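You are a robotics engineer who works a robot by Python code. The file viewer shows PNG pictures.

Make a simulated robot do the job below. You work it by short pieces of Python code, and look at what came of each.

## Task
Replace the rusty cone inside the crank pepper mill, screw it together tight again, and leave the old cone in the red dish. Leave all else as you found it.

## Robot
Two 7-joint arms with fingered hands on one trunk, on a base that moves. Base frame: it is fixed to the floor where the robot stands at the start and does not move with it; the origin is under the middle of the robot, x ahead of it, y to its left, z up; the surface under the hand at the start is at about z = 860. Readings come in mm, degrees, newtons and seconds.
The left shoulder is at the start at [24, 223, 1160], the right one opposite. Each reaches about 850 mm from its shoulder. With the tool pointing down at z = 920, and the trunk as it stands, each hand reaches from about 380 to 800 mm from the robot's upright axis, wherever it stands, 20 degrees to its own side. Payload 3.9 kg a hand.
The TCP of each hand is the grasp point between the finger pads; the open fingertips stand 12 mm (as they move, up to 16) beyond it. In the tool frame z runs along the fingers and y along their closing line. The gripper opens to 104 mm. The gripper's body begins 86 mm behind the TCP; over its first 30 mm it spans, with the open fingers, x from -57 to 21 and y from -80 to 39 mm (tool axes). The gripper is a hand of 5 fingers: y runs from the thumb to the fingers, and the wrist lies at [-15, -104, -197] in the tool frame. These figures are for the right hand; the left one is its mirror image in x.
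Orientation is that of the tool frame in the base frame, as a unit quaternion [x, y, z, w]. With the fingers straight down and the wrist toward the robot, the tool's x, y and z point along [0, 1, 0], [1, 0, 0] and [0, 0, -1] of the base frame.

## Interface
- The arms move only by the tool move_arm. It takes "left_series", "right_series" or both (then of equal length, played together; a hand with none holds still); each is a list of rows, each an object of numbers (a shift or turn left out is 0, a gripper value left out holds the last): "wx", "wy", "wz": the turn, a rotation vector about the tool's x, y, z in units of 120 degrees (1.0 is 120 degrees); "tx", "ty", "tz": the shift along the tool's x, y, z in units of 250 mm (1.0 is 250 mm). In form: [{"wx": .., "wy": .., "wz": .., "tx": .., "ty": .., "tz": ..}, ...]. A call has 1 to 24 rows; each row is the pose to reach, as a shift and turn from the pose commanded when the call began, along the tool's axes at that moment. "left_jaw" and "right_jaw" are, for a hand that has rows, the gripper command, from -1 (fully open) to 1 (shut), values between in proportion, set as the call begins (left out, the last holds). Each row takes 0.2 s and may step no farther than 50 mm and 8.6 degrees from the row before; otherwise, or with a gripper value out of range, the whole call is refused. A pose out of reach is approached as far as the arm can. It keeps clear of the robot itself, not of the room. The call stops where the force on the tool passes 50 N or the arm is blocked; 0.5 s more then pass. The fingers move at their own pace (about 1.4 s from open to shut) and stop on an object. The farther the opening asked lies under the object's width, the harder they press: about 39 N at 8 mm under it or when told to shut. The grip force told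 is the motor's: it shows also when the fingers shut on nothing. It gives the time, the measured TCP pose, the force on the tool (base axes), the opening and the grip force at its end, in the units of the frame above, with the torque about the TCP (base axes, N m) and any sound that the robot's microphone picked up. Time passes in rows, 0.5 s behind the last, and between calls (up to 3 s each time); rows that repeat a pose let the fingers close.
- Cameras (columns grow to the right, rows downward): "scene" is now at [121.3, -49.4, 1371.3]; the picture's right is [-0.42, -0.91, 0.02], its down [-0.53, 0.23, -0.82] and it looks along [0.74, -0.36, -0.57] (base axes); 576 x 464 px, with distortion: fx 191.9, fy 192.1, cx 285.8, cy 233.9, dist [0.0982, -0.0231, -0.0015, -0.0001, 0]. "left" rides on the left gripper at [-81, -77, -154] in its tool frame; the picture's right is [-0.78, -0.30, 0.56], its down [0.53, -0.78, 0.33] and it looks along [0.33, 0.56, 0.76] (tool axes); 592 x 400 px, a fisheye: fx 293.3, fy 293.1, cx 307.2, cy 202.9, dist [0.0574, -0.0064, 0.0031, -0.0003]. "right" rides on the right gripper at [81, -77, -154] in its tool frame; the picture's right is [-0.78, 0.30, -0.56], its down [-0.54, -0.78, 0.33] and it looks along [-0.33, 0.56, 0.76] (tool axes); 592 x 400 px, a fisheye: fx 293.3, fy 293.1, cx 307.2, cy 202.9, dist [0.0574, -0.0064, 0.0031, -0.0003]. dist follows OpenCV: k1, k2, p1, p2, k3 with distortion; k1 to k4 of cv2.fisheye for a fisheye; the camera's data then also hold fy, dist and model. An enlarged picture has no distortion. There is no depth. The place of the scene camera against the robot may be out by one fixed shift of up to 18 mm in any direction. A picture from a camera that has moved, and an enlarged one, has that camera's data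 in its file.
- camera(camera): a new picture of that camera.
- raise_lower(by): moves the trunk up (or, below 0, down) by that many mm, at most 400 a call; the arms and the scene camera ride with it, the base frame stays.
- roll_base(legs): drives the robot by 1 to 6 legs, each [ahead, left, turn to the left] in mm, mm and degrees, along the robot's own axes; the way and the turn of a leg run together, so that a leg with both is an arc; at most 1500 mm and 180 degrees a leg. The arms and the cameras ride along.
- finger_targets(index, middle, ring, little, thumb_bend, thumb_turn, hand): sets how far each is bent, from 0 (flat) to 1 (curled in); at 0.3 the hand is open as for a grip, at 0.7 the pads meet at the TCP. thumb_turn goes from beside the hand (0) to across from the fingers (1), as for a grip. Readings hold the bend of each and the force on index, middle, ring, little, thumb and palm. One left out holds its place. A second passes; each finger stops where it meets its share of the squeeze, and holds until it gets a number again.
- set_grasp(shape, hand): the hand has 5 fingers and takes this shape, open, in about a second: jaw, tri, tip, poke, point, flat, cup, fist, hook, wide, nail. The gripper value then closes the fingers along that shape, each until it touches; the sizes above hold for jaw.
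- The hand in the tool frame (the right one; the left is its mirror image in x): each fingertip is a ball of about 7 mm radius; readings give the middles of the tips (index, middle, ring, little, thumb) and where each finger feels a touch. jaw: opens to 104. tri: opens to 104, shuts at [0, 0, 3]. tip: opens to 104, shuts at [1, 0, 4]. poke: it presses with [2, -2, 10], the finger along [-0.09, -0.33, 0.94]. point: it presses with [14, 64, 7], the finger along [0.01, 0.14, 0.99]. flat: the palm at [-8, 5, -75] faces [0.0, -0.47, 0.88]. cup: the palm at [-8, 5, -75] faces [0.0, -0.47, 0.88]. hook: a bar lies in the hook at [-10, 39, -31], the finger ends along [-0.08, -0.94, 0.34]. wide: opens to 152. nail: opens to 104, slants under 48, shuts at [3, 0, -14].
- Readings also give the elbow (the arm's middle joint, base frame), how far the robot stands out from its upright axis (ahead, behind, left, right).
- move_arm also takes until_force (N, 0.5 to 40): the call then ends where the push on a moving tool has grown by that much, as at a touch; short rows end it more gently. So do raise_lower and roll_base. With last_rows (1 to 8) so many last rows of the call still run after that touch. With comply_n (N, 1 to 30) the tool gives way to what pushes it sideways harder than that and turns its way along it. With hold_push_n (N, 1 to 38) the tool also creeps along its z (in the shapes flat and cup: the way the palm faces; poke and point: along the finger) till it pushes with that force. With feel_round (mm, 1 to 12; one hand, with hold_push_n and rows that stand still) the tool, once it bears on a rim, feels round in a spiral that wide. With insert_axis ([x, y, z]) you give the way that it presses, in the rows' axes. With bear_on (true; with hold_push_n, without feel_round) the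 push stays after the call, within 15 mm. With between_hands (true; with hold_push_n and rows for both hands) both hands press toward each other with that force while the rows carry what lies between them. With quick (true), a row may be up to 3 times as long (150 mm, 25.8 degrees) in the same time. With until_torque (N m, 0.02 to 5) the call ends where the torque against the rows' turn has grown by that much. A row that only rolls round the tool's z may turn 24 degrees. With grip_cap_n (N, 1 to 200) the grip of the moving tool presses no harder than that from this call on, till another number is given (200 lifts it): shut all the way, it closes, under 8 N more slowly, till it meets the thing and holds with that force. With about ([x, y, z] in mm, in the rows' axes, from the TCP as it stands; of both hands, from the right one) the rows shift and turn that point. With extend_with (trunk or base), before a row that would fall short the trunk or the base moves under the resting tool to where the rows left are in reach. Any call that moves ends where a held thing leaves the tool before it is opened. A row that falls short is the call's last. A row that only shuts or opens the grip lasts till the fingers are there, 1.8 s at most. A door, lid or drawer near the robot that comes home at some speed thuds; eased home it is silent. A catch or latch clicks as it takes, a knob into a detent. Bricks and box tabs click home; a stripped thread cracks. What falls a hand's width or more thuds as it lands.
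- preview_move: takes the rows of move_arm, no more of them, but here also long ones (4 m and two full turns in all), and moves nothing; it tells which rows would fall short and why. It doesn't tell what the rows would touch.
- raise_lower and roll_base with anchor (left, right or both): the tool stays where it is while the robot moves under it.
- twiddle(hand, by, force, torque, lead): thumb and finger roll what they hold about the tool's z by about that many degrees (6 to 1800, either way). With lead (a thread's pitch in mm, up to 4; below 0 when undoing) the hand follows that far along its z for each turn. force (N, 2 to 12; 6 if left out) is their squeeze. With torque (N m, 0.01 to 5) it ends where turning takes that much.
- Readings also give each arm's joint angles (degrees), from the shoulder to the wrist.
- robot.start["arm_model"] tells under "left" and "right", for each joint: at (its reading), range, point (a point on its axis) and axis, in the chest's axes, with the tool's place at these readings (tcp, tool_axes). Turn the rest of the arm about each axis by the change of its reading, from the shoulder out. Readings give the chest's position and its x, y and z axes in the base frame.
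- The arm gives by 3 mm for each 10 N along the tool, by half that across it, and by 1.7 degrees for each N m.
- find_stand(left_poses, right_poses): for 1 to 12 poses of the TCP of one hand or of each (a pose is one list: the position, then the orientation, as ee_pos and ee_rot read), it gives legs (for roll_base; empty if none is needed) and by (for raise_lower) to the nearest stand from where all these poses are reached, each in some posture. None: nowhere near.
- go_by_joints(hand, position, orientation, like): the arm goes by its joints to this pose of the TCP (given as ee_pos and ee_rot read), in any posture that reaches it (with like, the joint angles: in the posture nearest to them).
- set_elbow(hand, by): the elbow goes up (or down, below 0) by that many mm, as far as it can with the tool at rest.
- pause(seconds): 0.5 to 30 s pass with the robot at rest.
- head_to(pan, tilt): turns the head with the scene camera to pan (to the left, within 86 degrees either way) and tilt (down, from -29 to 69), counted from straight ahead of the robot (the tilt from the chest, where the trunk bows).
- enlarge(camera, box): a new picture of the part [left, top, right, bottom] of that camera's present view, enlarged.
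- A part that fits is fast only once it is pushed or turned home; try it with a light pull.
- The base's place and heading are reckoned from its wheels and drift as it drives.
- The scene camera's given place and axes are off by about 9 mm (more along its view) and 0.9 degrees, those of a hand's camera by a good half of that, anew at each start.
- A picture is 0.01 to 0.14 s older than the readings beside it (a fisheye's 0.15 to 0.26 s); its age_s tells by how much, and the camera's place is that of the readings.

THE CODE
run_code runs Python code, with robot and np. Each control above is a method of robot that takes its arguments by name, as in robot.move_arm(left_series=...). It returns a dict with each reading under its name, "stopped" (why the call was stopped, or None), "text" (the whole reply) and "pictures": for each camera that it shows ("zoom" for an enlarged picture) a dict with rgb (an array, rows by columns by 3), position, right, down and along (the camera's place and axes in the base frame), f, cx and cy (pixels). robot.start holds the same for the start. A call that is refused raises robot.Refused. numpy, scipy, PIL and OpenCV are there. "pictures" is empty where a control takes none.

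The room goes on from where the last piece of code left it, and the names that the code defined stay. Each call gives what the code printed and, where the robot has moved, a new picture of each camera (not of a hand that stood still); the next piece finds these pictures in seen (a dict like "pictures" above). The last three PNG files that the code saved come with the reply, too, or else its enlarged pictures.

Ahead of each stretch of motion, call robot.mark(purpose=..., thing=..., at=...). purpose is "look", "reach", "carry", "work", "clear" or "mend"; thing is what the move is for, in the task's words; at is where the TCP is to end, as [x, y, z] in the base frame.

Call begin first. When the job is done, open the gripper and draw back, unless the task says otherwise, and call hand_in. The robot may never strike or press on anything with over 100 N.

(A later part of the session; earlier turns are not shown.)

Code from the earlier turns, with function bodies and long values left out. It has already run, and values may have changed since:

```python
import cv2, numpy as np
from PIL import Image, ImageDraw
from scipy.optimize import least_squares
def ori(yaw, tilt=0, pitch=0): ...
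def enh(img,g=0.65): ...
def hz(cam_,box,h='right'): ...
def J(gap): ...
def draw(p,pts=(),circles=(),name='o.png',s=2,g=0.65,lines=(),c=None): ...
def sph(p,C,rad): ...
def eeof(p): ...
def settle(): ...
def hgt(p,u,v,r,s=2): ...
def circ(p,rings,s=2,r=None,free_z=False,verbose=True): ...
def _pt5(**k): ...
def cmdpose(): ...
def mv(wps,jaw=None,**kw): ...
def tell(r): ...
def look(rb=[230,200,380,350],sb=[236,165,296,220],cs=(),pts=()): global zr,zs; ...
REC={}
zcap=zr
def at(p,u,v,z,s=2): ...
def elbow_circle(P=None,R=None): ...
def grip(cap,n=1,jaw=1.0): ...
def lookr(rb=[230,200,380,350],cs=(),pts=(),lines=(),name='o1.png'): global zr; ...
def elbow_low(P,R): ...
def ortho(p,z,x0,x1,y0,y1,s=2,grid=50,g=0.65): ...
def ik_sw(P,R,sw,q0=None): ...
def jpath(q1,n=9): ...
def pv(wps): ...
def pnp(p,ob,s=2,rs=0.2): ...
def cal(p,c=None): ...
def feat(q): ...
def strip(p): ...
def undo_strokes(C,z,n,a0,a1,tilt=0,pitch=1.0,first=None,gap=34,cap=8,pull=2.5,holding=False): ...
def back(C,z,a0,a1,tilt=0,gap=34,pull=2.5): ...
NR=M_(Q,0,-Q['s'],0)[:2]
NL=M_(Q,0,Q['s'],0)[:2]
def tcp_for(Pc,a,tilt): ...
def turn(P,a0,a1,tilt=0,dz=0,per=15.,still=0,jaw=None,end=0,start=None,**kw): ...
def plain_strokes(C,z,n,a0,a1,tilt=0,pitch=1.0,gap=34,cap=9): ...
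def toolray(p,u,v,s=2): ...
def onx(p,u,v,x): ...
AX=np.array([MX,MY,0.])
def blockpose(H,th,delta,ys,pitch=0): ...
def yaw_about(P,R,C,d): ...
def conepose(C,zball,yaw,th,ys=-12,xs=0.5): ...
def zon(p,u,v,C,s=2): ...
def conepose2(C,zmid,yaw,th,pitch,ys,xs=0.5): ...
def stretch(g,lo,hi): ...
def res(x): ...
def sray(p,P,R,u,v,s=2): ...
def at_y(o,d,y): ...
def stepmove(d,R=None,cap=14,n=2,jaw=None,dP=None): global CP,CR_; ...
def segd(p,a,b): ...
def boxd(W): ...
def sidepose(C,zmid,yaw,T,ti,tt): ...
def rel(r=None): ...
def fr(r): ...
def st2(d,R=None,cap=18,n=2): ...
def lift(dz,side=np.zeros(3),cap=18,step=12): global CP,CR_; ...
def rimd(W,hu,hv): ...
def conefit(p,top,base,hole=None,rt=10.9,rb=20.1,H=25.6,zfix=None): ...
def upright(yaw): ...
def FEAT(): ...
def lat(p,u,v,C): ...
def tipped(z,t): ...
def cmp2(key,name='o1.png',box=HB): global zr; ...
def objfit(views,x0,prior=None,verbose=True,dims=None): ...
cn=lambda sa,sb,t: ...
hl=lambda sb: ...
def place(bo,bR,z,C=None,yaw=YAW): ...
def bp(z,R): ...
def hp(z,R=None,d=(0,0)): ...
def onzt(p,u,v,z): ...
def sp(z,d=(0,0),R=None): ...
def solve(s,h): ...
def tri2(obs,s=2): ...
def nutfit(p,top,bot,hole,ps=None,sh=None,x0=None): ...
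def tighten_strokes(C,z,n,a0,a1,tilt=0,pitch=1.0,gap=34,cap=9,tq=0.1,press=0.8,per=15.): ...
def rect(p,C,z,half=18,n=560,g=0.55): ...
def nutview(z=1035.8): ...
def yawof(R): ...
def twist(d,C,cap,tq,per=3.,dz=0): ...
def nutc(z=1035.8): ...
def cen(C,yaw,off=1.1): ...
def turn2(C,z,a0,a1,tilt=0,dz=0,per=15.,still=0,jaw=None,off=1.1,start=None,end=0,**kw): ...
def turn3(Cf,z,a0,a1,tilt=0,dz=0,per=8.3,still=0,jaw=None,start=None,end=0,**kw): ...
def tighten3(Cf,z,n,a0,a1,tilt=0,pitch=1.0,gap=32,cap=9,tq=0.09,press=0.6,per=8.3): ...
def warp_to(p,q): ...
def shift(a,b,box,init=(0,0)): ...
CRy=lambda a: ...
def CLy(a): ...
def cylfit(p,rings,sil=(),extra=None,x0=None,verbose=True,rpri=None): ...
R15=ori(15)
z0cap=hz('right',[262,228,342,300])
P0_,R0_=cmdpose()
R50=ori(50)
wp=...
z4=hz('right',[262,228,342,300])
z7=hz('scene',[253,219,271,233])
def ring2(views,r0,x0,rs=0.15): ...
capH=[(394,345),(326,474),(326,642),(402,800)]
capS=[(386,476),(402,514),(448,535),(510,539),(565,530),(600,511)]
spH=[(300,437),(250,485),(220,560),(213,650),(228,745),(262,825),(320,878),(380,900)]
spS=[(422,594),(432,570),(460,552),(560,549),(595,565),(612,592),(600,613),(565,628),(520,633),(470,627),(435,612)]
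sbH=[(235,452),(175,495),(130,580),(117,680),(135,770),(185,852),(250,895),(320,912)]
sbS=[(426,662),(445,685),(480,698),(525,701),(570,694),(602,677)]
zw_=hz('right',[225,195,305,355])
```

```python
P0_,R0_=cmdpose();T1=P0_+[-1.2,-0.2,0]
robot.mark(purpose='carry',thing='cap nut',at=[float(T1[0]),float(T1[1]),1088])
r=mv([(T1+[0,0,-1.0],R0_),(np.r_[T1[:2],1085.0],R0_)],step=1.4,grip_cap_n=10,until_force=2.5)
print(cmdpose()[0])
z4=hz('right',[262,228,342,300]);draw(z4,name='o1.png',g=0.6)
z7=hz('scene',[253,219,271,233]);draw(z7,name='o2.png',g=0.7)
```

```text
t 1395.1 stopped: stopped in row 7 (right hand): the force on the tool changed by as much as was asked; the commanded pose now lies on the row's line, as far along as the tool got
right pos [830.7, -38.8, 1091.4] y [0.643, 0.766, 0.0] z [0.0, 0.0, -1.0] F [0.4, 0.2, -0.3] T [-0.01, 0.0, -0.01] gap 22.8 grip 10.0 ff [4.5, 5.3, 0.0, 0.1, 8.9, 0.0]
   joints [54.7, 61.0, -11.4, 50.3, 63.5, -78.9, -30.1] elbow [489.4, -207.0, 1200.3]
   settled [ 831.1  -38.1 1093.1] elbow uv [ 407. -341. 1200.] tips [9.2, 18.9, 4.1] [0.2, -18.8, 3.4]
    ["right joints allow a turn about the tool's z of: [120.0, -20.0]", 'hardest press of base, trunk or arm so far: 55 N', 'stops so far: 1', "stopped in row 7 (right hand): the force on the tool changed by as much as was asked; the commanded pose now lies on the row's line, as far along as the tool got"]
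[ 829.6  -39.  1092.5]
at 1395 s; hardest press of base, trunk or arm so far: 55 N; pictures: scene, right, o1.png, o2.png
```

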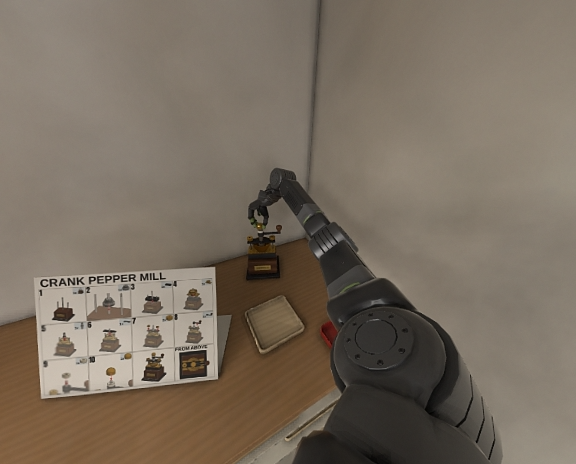

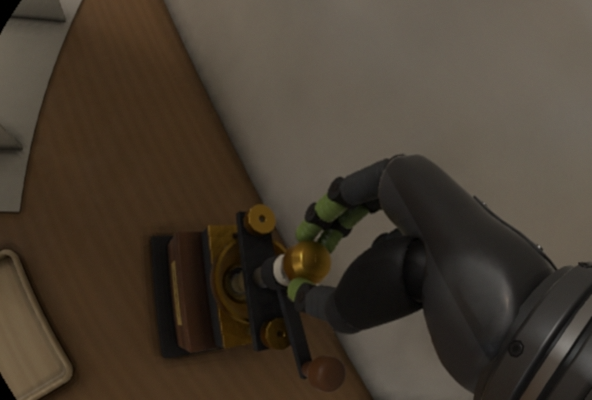

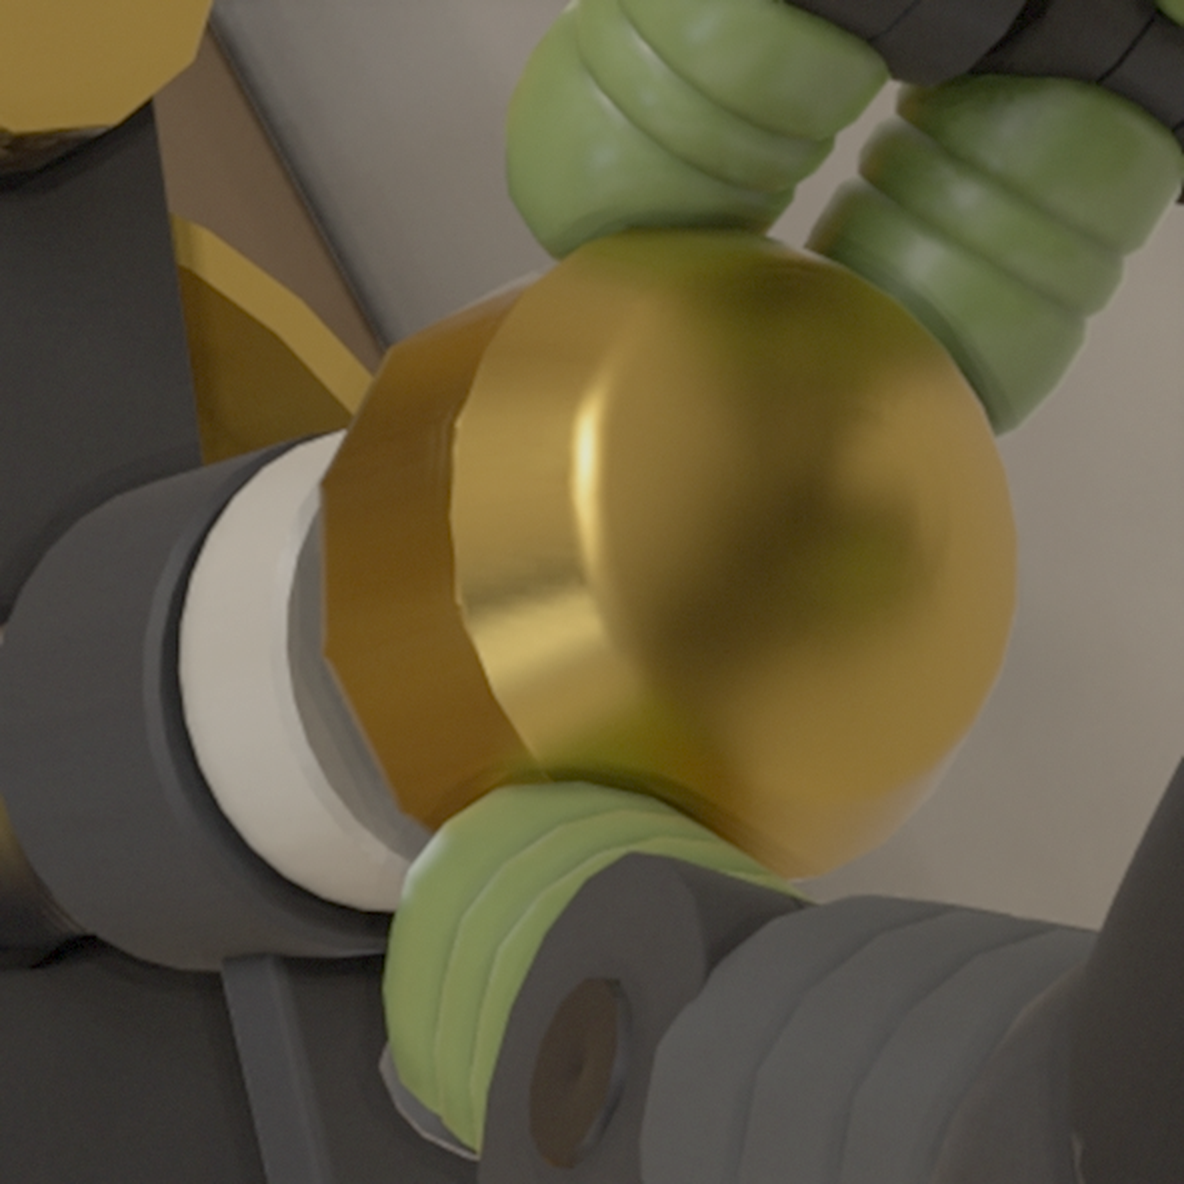

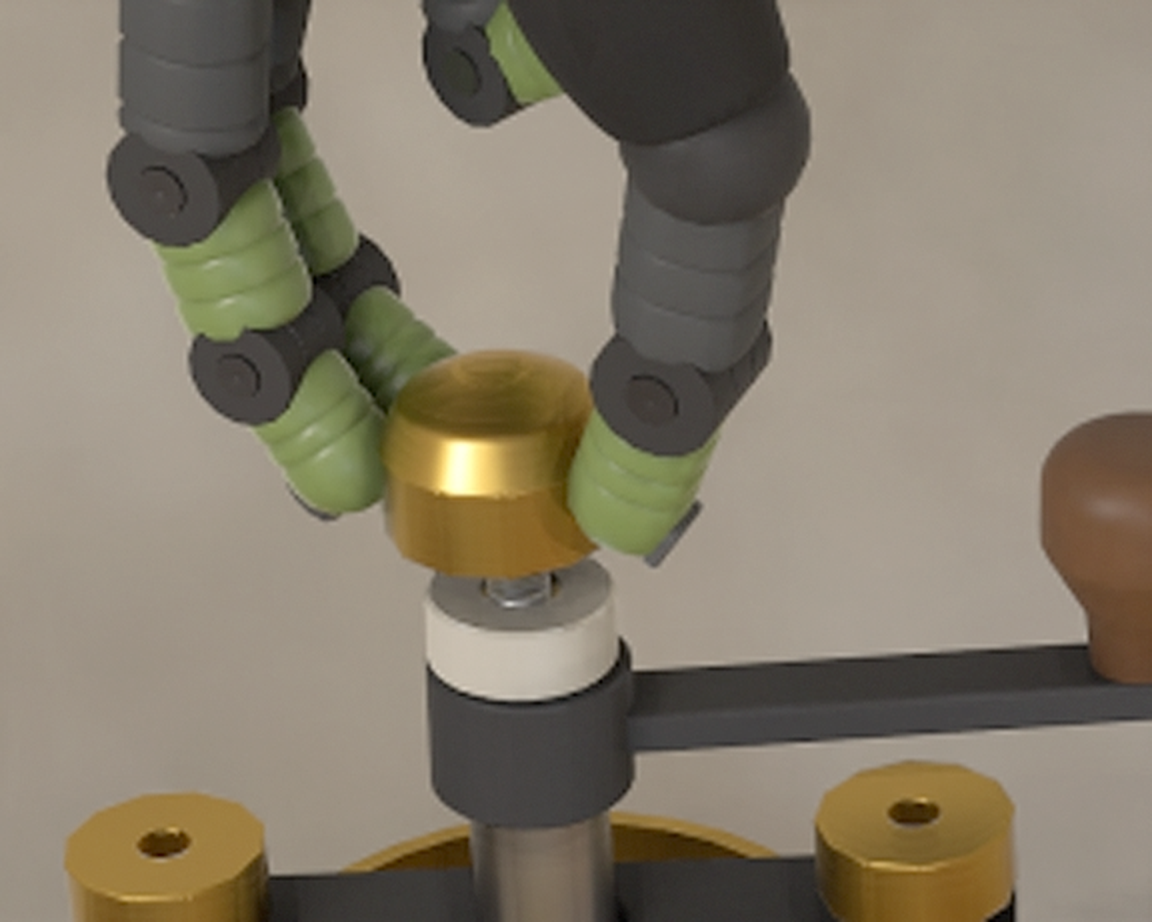

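```python
capH=[(389,350),(320,482),(324,653),(400,808)];capS=[(385,514),(401,553),(447,574),(509,578),(564,569),(598,550)]
sbH=[(290,450),(235,495),(193,575),(179,665),(197,765),(248,850),(312,895),(380,912)];sbS=[(429,660),(448,683),(483,696),(528,699),(573,692),(605,675)]
for zc_ in (1080.5,1081.5):
    circ(z4,[(zc_,capH)],r=14.9);circ(z7,[(zc_,capS)],r=14.9)
print('spacer');circ(z4,[(1060.9,sbH)],r=11.8);circ(z7,[(1060.9,sbS)],r=11.8)
print(lat(z7,385,505,AX),lat(z7,519,595,AX))
s_=REC['cap_off']['s'];draw(s_,name='o1.png',g=0.7);print(REC['cap_off']['P'])
```

```text
centre [832.1 -37.3] r [10.] dz 0.0 rms 0.03 in tool [-0.2  1.2 12.6]
centre [831.4 -37.9] r [10.] dz 0.0 rms 0.22 in tool [-0.1  0.2 12.6]
centre [831.5 -37.3] r [10.] dz 0.0 rms 0.03 in tool [ 0.3  0.8 11.6]
centre [829.6 -37.9] r [10.] dz 0.0 rms 0.21 in tool [ 1.3 -0.8 11.6]
spacer
centre [832.  -38.2] r [10.] dz 0.0 rms 0.18 in tool [-0.6  0.4 32.2]
centre [831.5 -39.1] r [10.] dz 0.0 rms 0.23 in tool [-0.9 -0.6 32.2]
(14.62, [0.01, 1.0, -0.0]) (-0.86, [0.03, 1.0, -0.0])
(array([ 831.3,  -39.3, 1093. ]), Rotation.from_matrix(array([[-0.7,  0.7, -0. ],
                            [ 0.7,  0.7,  0. ],
                            [ 0. , -0. , -1. ]])))
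at 1395 s; hardest press of base, trunk or arm so far: 55 N; pictures: o1.png
```

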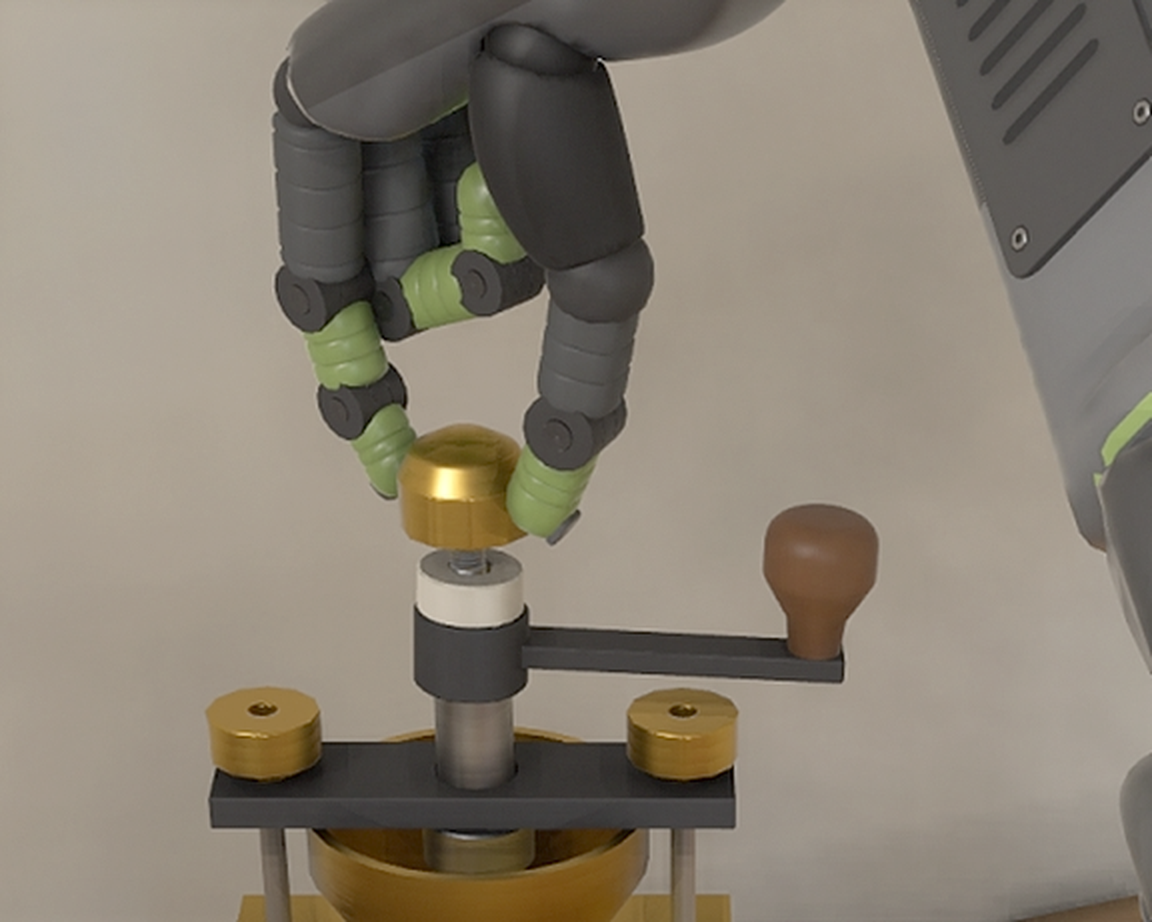

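```python
P0_,R0_=cmdpose();T1=P0_+[0.1,-1.1,0]
r=mv([(P0_+[0,-0.55,0.8],R0_),(T1+[0,0,0.6],R0_),(T1+[0,0,-0.5],R0_),(np.r_[T1[:2],1085.0],R0_)],step=1.2,grip_cap_n=10,until_force=3)
print(cmdpose()[0])
z4=hz('right',[262,228,342,300]);draw(z4,name='o1.png',g=0.6)
z7=hz('scene',[253,219,271,233]);draw(z7,name='o2.png',g=0.7)
```

```text
t 1397.8 stopped: stopped in row 10 (right hand): the force on the tool changed by as much as was asked; the commanded pose now lies on the row's line, as far along as the tool got
right pos [830.1, -39.1, 1087.5] y [0.643, 0.766, 0.001] z [0.002, -0.001, -1.0] F [-2.1, -1.8, 0.0] T [-0.03, 0.0, 0.04] gap 22.9 grip 10.3 ff [4.2, 3.6, 0.0, 0.0, 9.4, 0.0]
   joints [54.0, 60.8, -11.2, 50.1, 63.7, -78.3, -30.5] elbow [495.4, -204.3, 1195.1]
   settled [ 831.8  -38.7 1088.2] elbow uv [ 414. -340. 1195.] tips [9.2, 18.9, 4.1] [0.2, -18.8, 3.4]
    ["right joints allow a turn about the tool's z of: [120.0, -20.0]", 'hardest press of base, trunk or arm so far: 55 N', 'stops so far: 1', "stopped in row 10 (right hand): the force on the tool changed by as much as was asked; the commanded pose now lies on the row's line, as far along as the tool got"]
[ 829.7  -40.1 1087.5]
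at 1398 s; hardest press of base, trunk or arm so far: 55 N; pictures: scene, right, o1.png, o2.png
```

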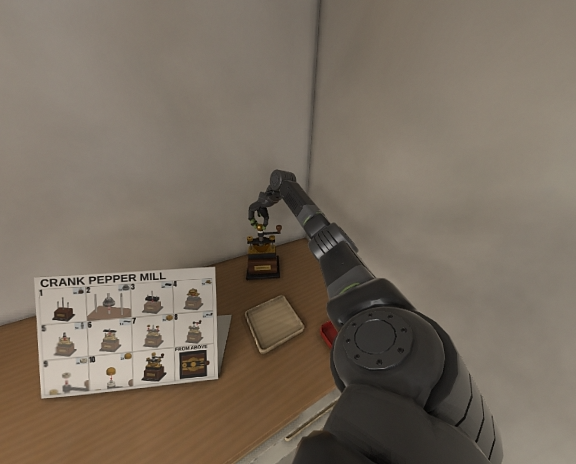

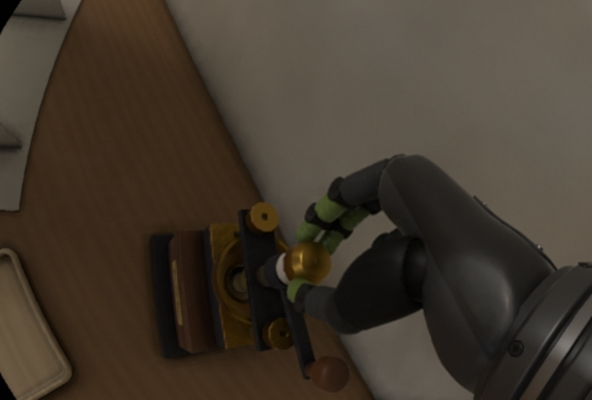

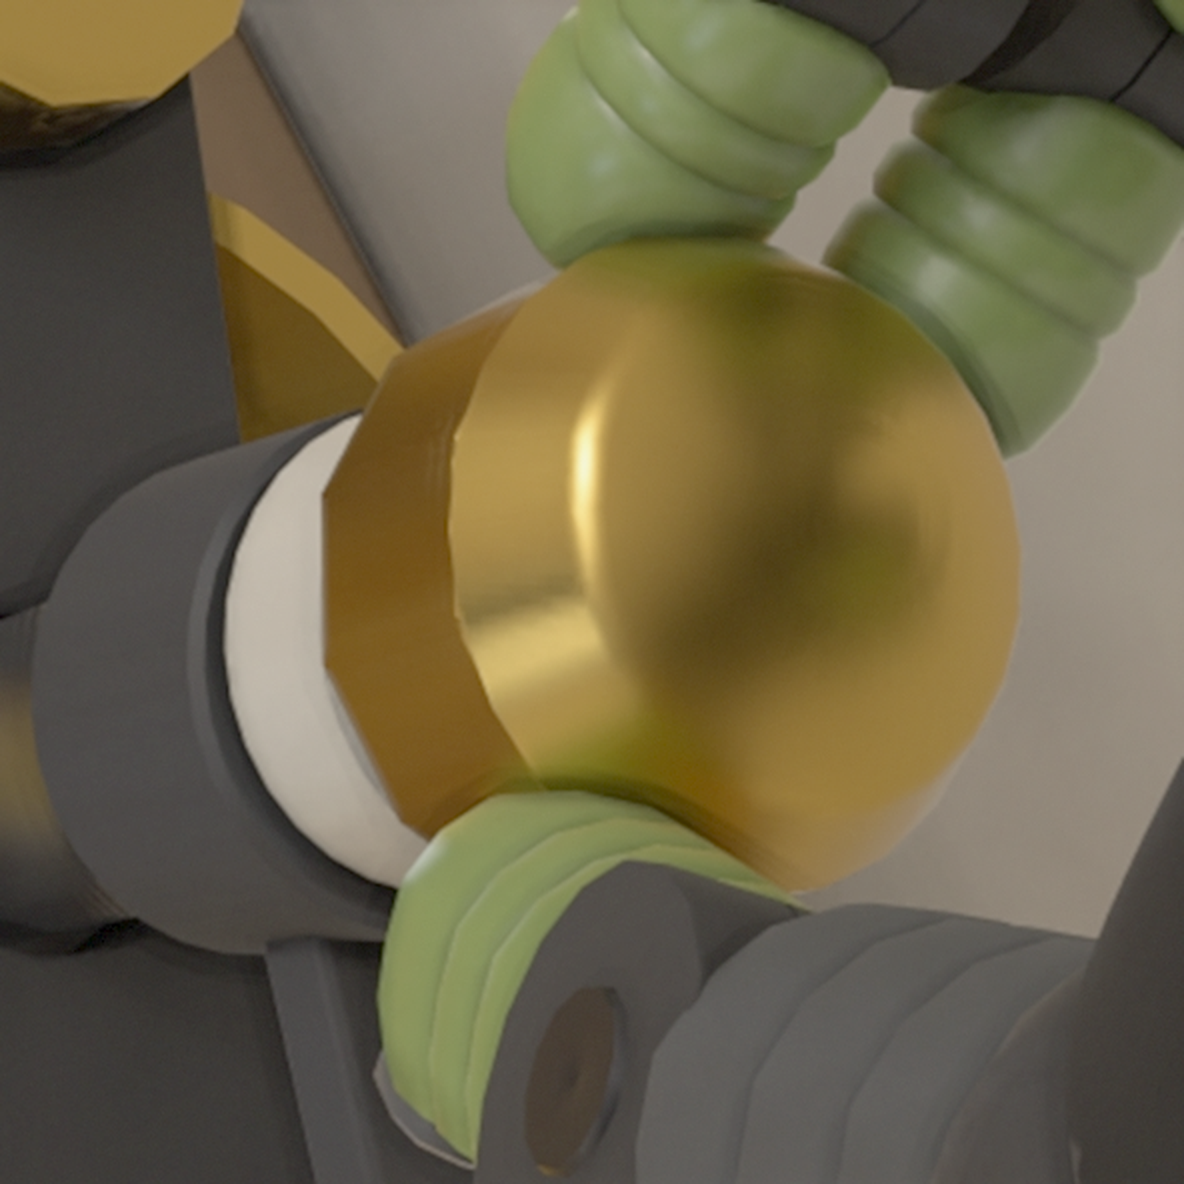

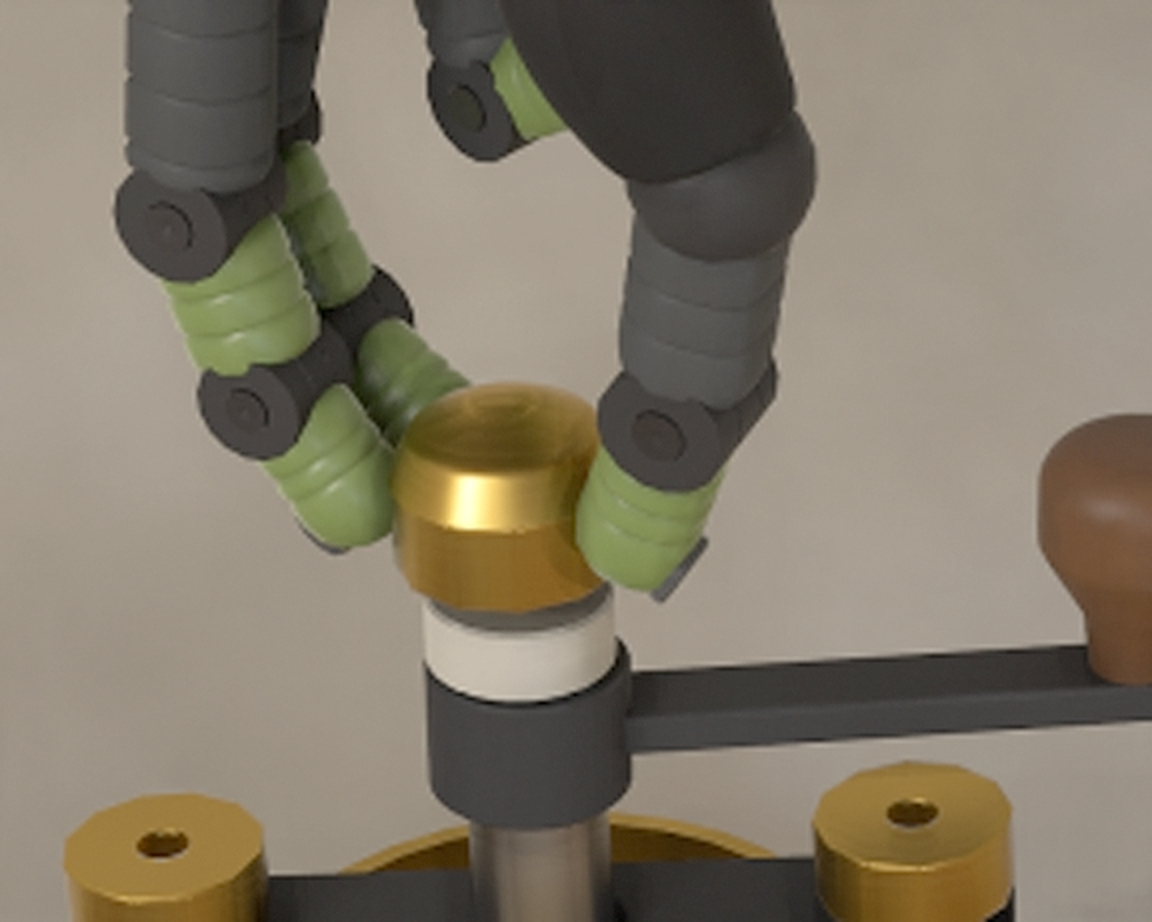

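```python
import inspect
print(cmdpose())
```

```text
(array([ 829.7,  -40.1, 1087.5]), Rotation.from_matrix(array([[-0.8,  0.6, -0. ],
                            [ 0.6,  0.8,  0. ],
                            [ 0. ,  0. , -1. ]])))
at 1398 s; hardest press of base, trunk or arm so far: 55 N; pictures: scene
```

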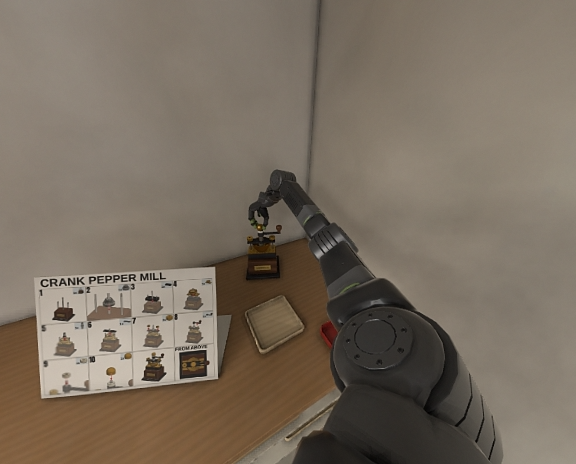

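```python
robot.mark(purpose="work",thing="cap nut",at=[831,-39,1081.5])
def Cf0(a):
    s=np.clip((50-a)/95.,0,1)
    return np.array([829.3,-40.3])*(1-s)+np.array([830.6,-39.2])*s
r,st=turn3(Cf0,1087.3,50,-45,0,dz=-1.1,per=8.3,jaw=1.0,grip_cap_n=10,until_torque=0.12)
im=nutc(1085);im.save('/tmp/a.png')
```

```text
t 1401.0 yaw -44.8 pos [830.2, -38.5, 1088.5] F [0.5, -0.1, 0.4] T [-0.04, -0.04, 0.03] gap 23.0 ff [5.1, 4.6, 0.1, 0.0, 8.4] |  []
tips [9.2, 18.9, 4.1] [-0.9, -18.9, 3.1] P [ 829.6  -37.7 1087.7]
at 1401 s; hardest press of base, trunk or arm so far: 55 N; pictures: scene, right, a.png
```

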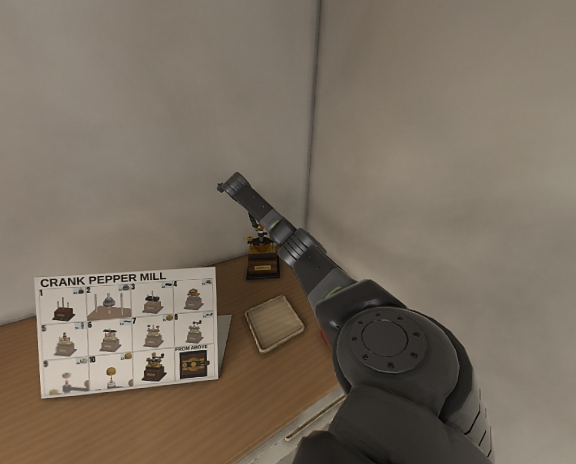

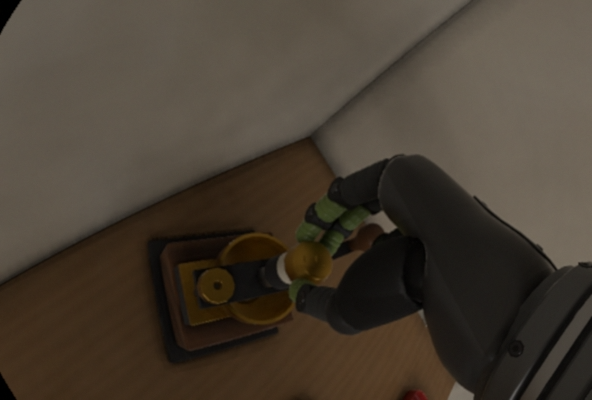

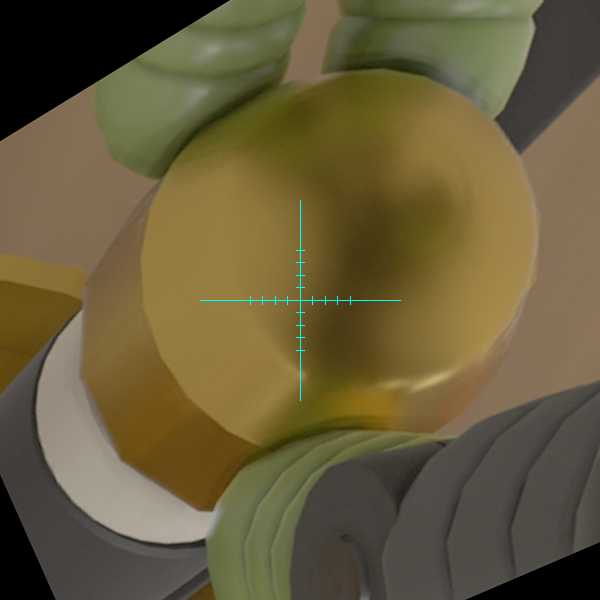

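```python
def CfC(a):
    s=(50-a)/95.
    return np.array([829.3,-40.3])*(1-s)+np.array([830.6,-39.2])*s
zc=1087.0
r,st=turn3(CfC,1086.2,-45,50,0,dz=zc-1086.2,still=1,jaw=J(38),start=st)
print(r['right_fingertips'])
imA=nutc(1081.6+5)
zc,how=tighten3(CfC,zc,5,50,-50,tilt=0,pitch=1.3,gap=38,cap=10,tq=0.11,press=0.6)
print(zc,how)
imB=nutc(1081.6+5)
W=Image.new('RGB',(1200,600));W.paste(imA,(0,0));W.paste(imB,(600,0));W.save('/tmp/a.png')
```

```text
t 1405.5 yaw 49.9 pos [830.2, -39.9, 1085.5] F [0.3, -0.2, 0.6] T [0.01, -0.02, -0.01] gap 38.0 ff [0.1, 0.0, 0.0, 0.0, 0.0] |  []
[[9.5, 26.2, 3.7], [-8.6, 26.0, 4.4], [-24.8, -6.7, -55.5], [-35.6, -8.2, -61.8], [0.4, -27.3, 2.9]]
tips [9.5, 26.2, 3.7] [0.4, -27.3, 2.9] P [ 829.9  -40.5 1086.3]
t 1409.7 yaw -50.0 pos [830.3, -39.2, 1086.2] F [1.0, 2.6, -0.3] T [0.02, 0.01, 0.03] gap 23.7 ff [5.4, 3.3, 0.0, 0.1, 8.3] |  []
t 1413.8 yaw 50.2 pos [828.3, -40.0, 1087.1] F [0.0, 0.4, -0.4] T [-0.01, -0.01, 0.01] gap 38.1 ff [0.1, 0.0, 0.1, 0.0, 0.1] |  []
t 1417.9 yaw -49.8 pos [832.3, -38.8, 1086.2] F [4.3, 2.2, 1.3] T [-0.01, 0.0, 0.02] gap 21.0 ff [5.3, 4.9, 0.1, 0.1, 8.8] |  []
t 1422.9 yaw 50.4 pos [829.5, -40.0, 1086.3] F [-0.6, 0.9, -0.5] T [-0.02, 0.0, 0.0] gap 36.0 ff [0.1, 0.0, 0.0, 0.0, 0.1] |  []
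t 1426.8 yaw -50.1 pos [830.5, -39.0, 1084.7] F [0.5, 1.6, 0.8] T [-0.01, -0.01, 0.02] gap 22.5 ff [5.3, 4.2, 0.0, 0.1, 9.2] |  []
t 1431.0 yaw 50.0 pos [829.3, -38.3, 1086.0] F [0.5, -0.8, 0.1] T [-0.02, -0.03, 0.03] gap 36.1 ff [0.1, 0.0, 0.0, 0.1, 0.0] |  []
t 1435.2 yaw -50.1 pos [831.7, -39.4, 1085.8] F [2.7, 2.7, -0.4] T [0.02, -0.02, 0.03] gap 20.5 ff [6.7, 3.7, 0.0, 0.0, 9.2] |  []
t 1439.2 yaw 50.1 pos [829.5, -39.1, 1085.1] F [-0.4, -0.3, -0.2] T [-0.03, 0.01, -0.03] gap 39.0 ff [0.1, 0.1, 0.0, 0.0, 0.1] |  []
t 1443.3 yaw -50.0 pos [831.1, -38.9, 1085.1] F [-0.4, 3.3, -0.5] T [0.01, 0.02, 0.02] gap 23.8 ff [4.1, 4.0, 0.1, 0.0, 10.3] |  []
t 1447.5 yaw 50.1 pos [829.3, -39.4, 1083.8] F [-0.2, 0.2, -0.5] T [-0.03, 0.0, 0.02] gap 39.3 ff [0.0, 0.0, 0.0, 0.0, 0.1] |  []
1085.1944444444446 on
tips [9.0, 26.1, 3.3] [0.3, -27.1, 2.9] P [ 829.   -40.8 1083.6]
at 1448 s; hardest press of base, trunk or arm so far: 55 N; pictures: scene, right, a.png
```

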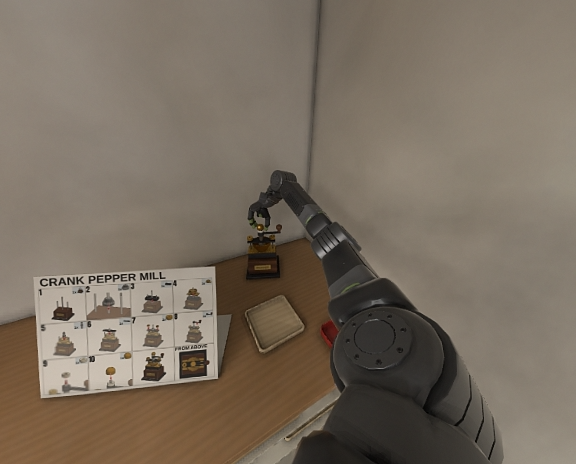

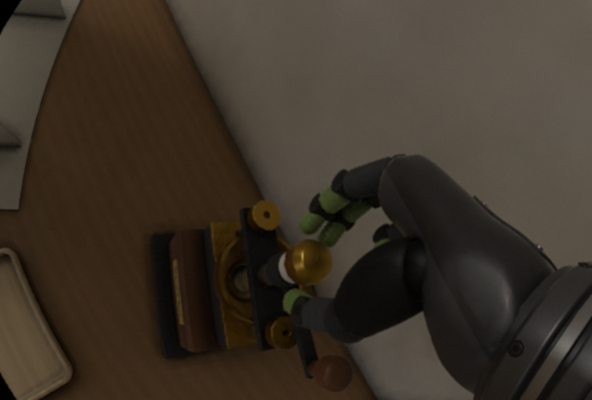

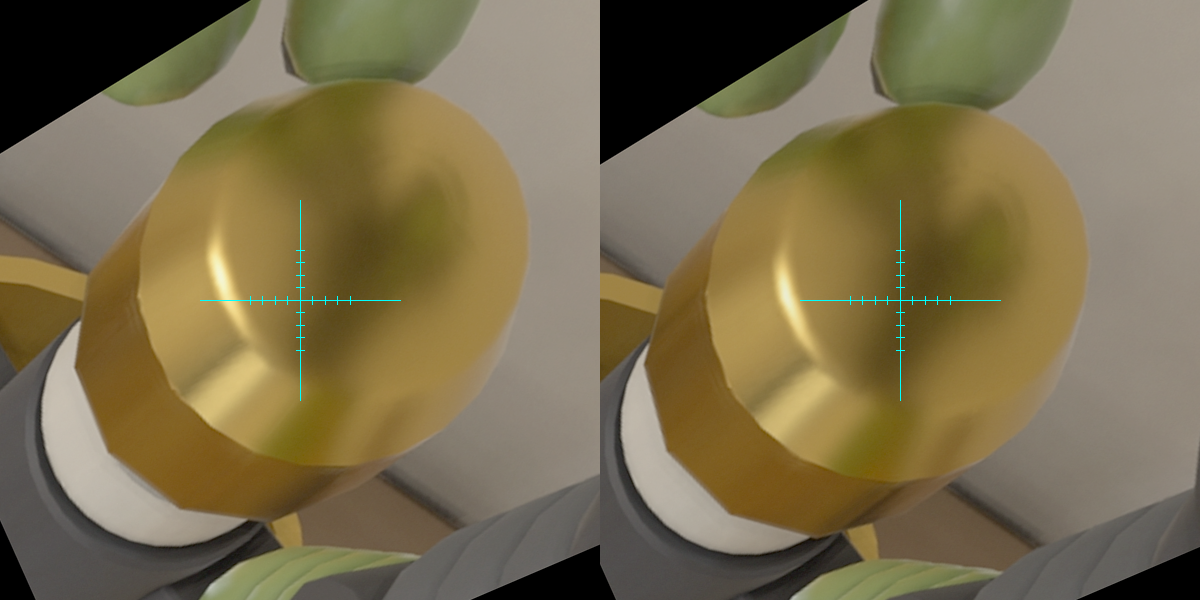

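```python
def CfC(a):
    s=(50-a)/100.
    return np.array([829.3,-40.2])*(1-s)+np.array([830.9,-38.8])*s
zc,how=tighten3(CfC,zc,7,50,-50,tilt=0,pitch=1.3,gap=38,cap=10,tq=0.11,press=0.6)
print(zc,how)
imC=nutc(1081.6+2)
W=Image.new('RGB',(1200,600));W.paste(imB,(0,0));W.paste(imC,(600,0));W.save('/tmp/a.png')
```

```text
t 1451.3 yaw -50.1 pos [830.8, -39.4, 1085.5] F [1.6, 1.2, 1.5] T [0.0, -0.03, 0.06] gap 24.2 ff [4.0, 5.2, 0.1, 0.1, 9.0] |  []
t 1455.3 yaw 50.0 pos [830.3, -40.0, 1085.2] F [-1.0, -0.3, 0.4] T [0.03, 0.03, -0.03] gap 38.2 ff [0.0, 0.0, 0.1, 0.0, 0.1] |  []
t 1459.2 yaw -50.2 pos [830.0, -38.2, 1083.8] F [-0.4, 2.1, -0.3] T [0.03, -0.03, 0.03] gap 24.1 ff [4.4, 4.4, 0.0, 0.0, 10.4] |  []
t 1463.3 yaw 50.4 pos [828.4, -40.1, 1083.8] F [-0.2, -0.4, -0.2] T [0.03, -0.02, 0.01] gap 37.8 ff [0.0, 0.0, 0.0, 0.0, 0.1] |  []
t 1466.9 yaw -50.0 pos [829.6, -38.5, 1083.7] F [0.0, 3.5, 0.6] T [0.04, 0.02, 0.01] gap 22.8 ff [3.8, 4.1, 0.0, 0.0, 9.2] |  []
t 1471.0 yaw 50.1 pos [829.9, -40.9, 1083.5] F [-0.1, -0.3, 0.2] T [0.0, 0.01, -0.01] gap 38.2 ff [0.1, 0.0, 0.0, 0.0, 0.0] |  []
t 1475.2 yaw -50.0 pos [830.3, -38.9, 1083.0] F [-2.5, 4.7, -0.3] T [0.04, 0.01, 0.04] gap 21.7 ff [4.0, 3.5, 0.0, 0.1, 10.6] |  []
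t 1479.8 yaw 50.0 pos [829.5, -40.0, 1083.1] F [0.3, -0.3, -0.7] T [-0.02, -0.04, -0.01] gap 37.0 ff [0.0, 0.0, 0.0, 0.0, 0.0] |  []
t 1483.8 yaw -50.1 pos [831.8, -38.5, 1082.3] F [2.2, 2.9, 1.4] T [-0.02, -0.04, 0.05] gap 22.4 ff [5.6, 4.4, 0.0, 0.1, 9.4] |  []
t 1487.9 yaw 50.0 pos [829.7, -40.0, 1082.7] F [0.0, 0.1, 0.3] T [-0.01, 0.0, 0.02] gap 36.5 ff [0.0, 0.1, 0.0, 0.0, 0.1] |  []
t 1491.7 yaw -50.2 pos [831.1, -38.1, 1082.3] F [4.3, 2.1, -0.3] T [-0.03, -0.03, 0.04] gap 22.4 ff [5.7, 5.0, 0.0, 0.0, 8.8] |  []
t 1496.1 yaw 50.2 pos [829.6, -40.0, 1083.4] F [0.2, 0.3, 0.5] T [-0.06, -0.01, -0.02] gap 36.9 ff [0.0, 0.0, 0.0, 0.0, 0.0] |  []
t 1499.8 yaw -50.1 pos [831.4, -37.9, 1081.5] F [1.7, 2.3, -0.8] T [0.0, 0.0, 0.03] gap 22.8 ff [4.8, 4.7, 0.0, 0.1, 9.2] |  []
t 1503.8 yaw 50.1 pos [828.8, -38.5, 1082.1] F [0.9, 0.4, -0.1] T [0.05, -0.01, 0.0] gap 37.8 ff [0.0, 0.0, 0.0, 0.0, 0.0] |  []
1082.666666666667 on
tips [7.9, 26.1, 3.9] [0.3, -26.8, 3.3] P [ 829.3  -37.2 1081.9]
at 1504 s; hardest press of base, trunk or arm so far: 55 N; pictures: scene, a.png
```

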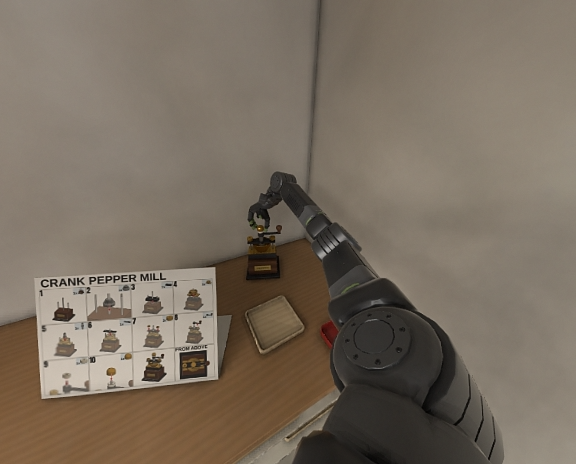

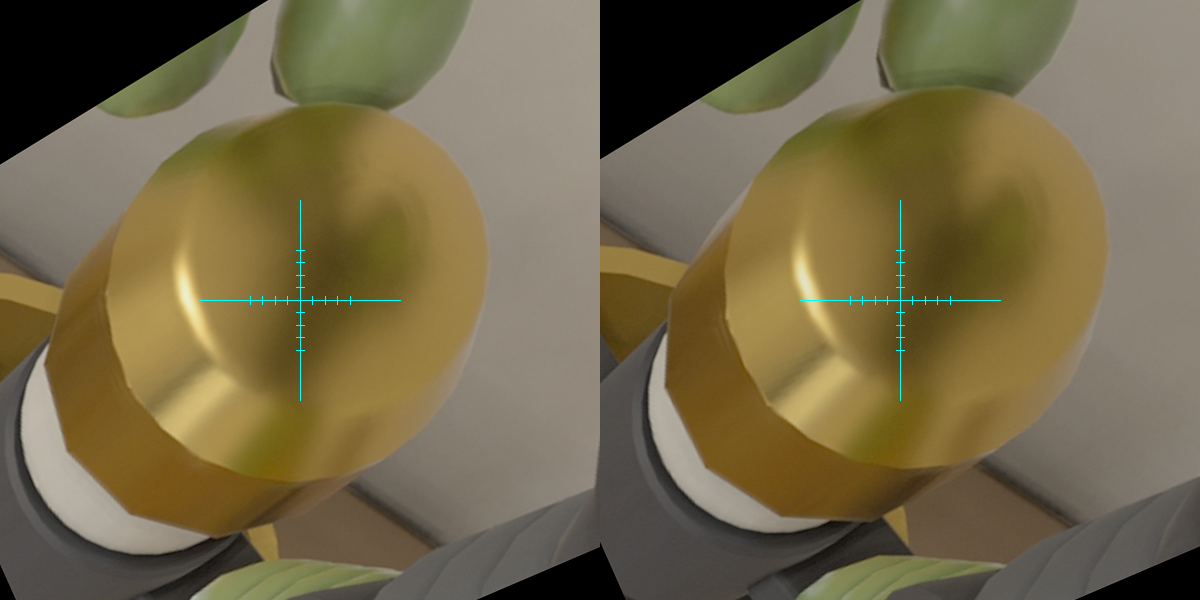

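```python
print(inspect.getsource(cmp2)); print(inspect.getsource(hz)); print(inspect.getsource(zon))
print(type(zcap), [k for k in zcap] if isinstance(zcap,dict) else None)
for nm in ['zcap','zBw','sw']:
    p=globals()[nm]; print(nm,p['rgb'].shape,p['position'],p['along'],p['f'])
p=hz('scene',[250,216,274,240]); print(p['position'],p['along'],p['f'],p['rgb'].shape)
Image.fromarray(enh(p['rgb'],0.7)).save('/tmp/a.png')
Image.fromarray(enh(zcap['rgb'],0.7)).save('/tmp/b.png')
```

```text
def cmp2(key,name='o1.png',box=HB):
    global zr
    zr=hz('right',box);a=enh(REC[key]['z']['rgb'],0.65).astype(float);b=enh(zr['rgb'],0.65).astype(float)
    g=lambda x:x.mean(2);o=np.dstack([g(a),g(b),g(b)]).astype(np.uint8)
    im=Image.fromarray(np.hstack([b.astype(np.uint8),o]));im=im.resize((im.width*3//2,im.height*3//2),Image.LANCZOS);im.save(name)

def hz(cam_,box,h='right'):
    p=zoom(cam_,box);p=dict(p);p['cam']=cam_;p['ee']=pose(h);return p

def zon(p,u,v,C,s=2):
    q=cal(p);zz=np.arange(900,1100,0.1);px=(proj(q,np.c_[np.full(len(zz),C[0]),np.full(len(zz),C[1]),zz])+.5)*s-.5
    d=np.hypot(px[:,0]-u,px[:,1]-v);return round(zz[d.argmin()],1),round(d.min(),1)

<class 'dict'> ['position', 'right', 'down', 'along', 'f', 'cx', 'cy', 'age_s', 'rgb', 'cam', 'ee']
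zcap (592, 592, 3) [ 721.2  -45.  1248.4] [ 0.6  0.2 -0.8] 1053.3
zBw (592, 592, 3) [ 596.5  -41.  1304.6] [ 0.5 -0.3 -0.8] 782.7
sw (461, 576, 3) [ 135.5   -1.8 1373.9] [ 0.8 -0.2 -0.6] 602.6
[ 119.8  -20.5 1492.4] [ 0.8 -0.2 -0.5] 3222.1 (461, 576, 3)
at 1504 s; hardest press of base, trunk or arm so far: 55 N; pictures: a.png, b.png
```

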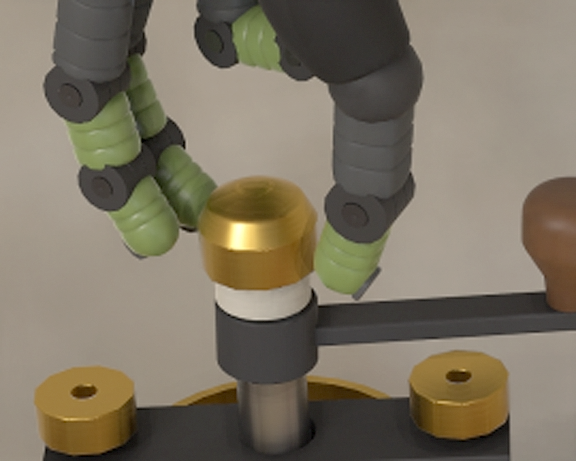

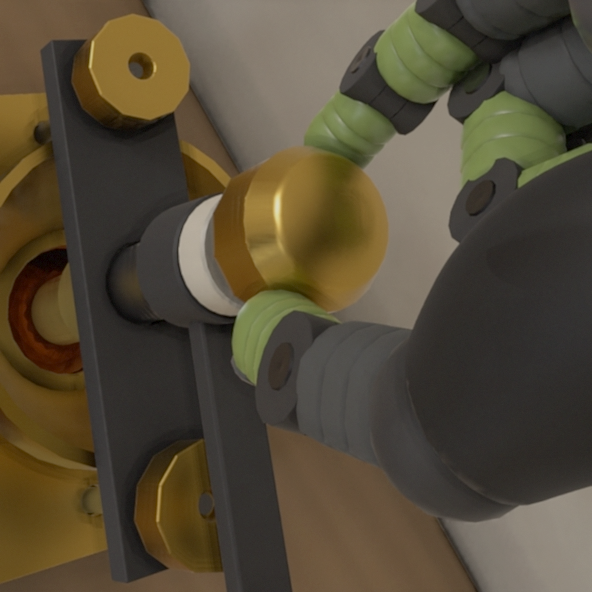

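```python
zc,how=tighten3(CfC,zc,4,50,-50,tilt=0,pitch=1.3,gap=38,cap=12,tq=0.12,press=0.5)
print(zc,how)
imD=nutc(1081.6)
W=Image.new('RGB',(1200,600));W.paste(imC,(0,0));W.paste(imD,(600,0));W.save('/tmp/a.png')
p=hz('scene',[250,216,274,240]);Image.fromarray(enh(p['rgb'],0.7)).save('/tmp/b.png')
```

```text
t 1508.0 yaw -50.2 pos [831.5, -38.9, 1082.0] F [0.4, 2.3, 0.6] T [0.01, -0.05, 0.03] gap 21.1 ff [6.5, 4.4, 0.1, 0.0, 11.1] |  []
t 1512.1 yaw 50.2 pos [829.3, -41.1, 1082.3] F [-0.5, 0.3, -0.7] T [0.0, -0.02, 0.01] gap 37.7 ff [0.1, 0.0, 0.0, 0.0, 0.0] |  []
t 1516.1 yaw -29.5 pos [830.0, -38.8, 1082.0] F [0.9, 3.2, -0.4] T [0.04, -0.03, 0.13] gap 21.4 ff [7.8, 3.9, 0.0, 0.1, 10.4] | stopped in row 12 (right hand): the torque grew by the amoun []
CHECK stopped in row 12 (right hand): the torque grew by the amount asked; the commanded pose is now the measured one
1081.9444444444448 check
tips [9.7, 17.1, 4.2] [-1.0, -19.2, 2.5] P [ 830.5  -38.7 1082. ]
at 1516 s; hardest press of base, trunk or arm so far: 55 N; pictures: scene, right, a.png, b.png
```

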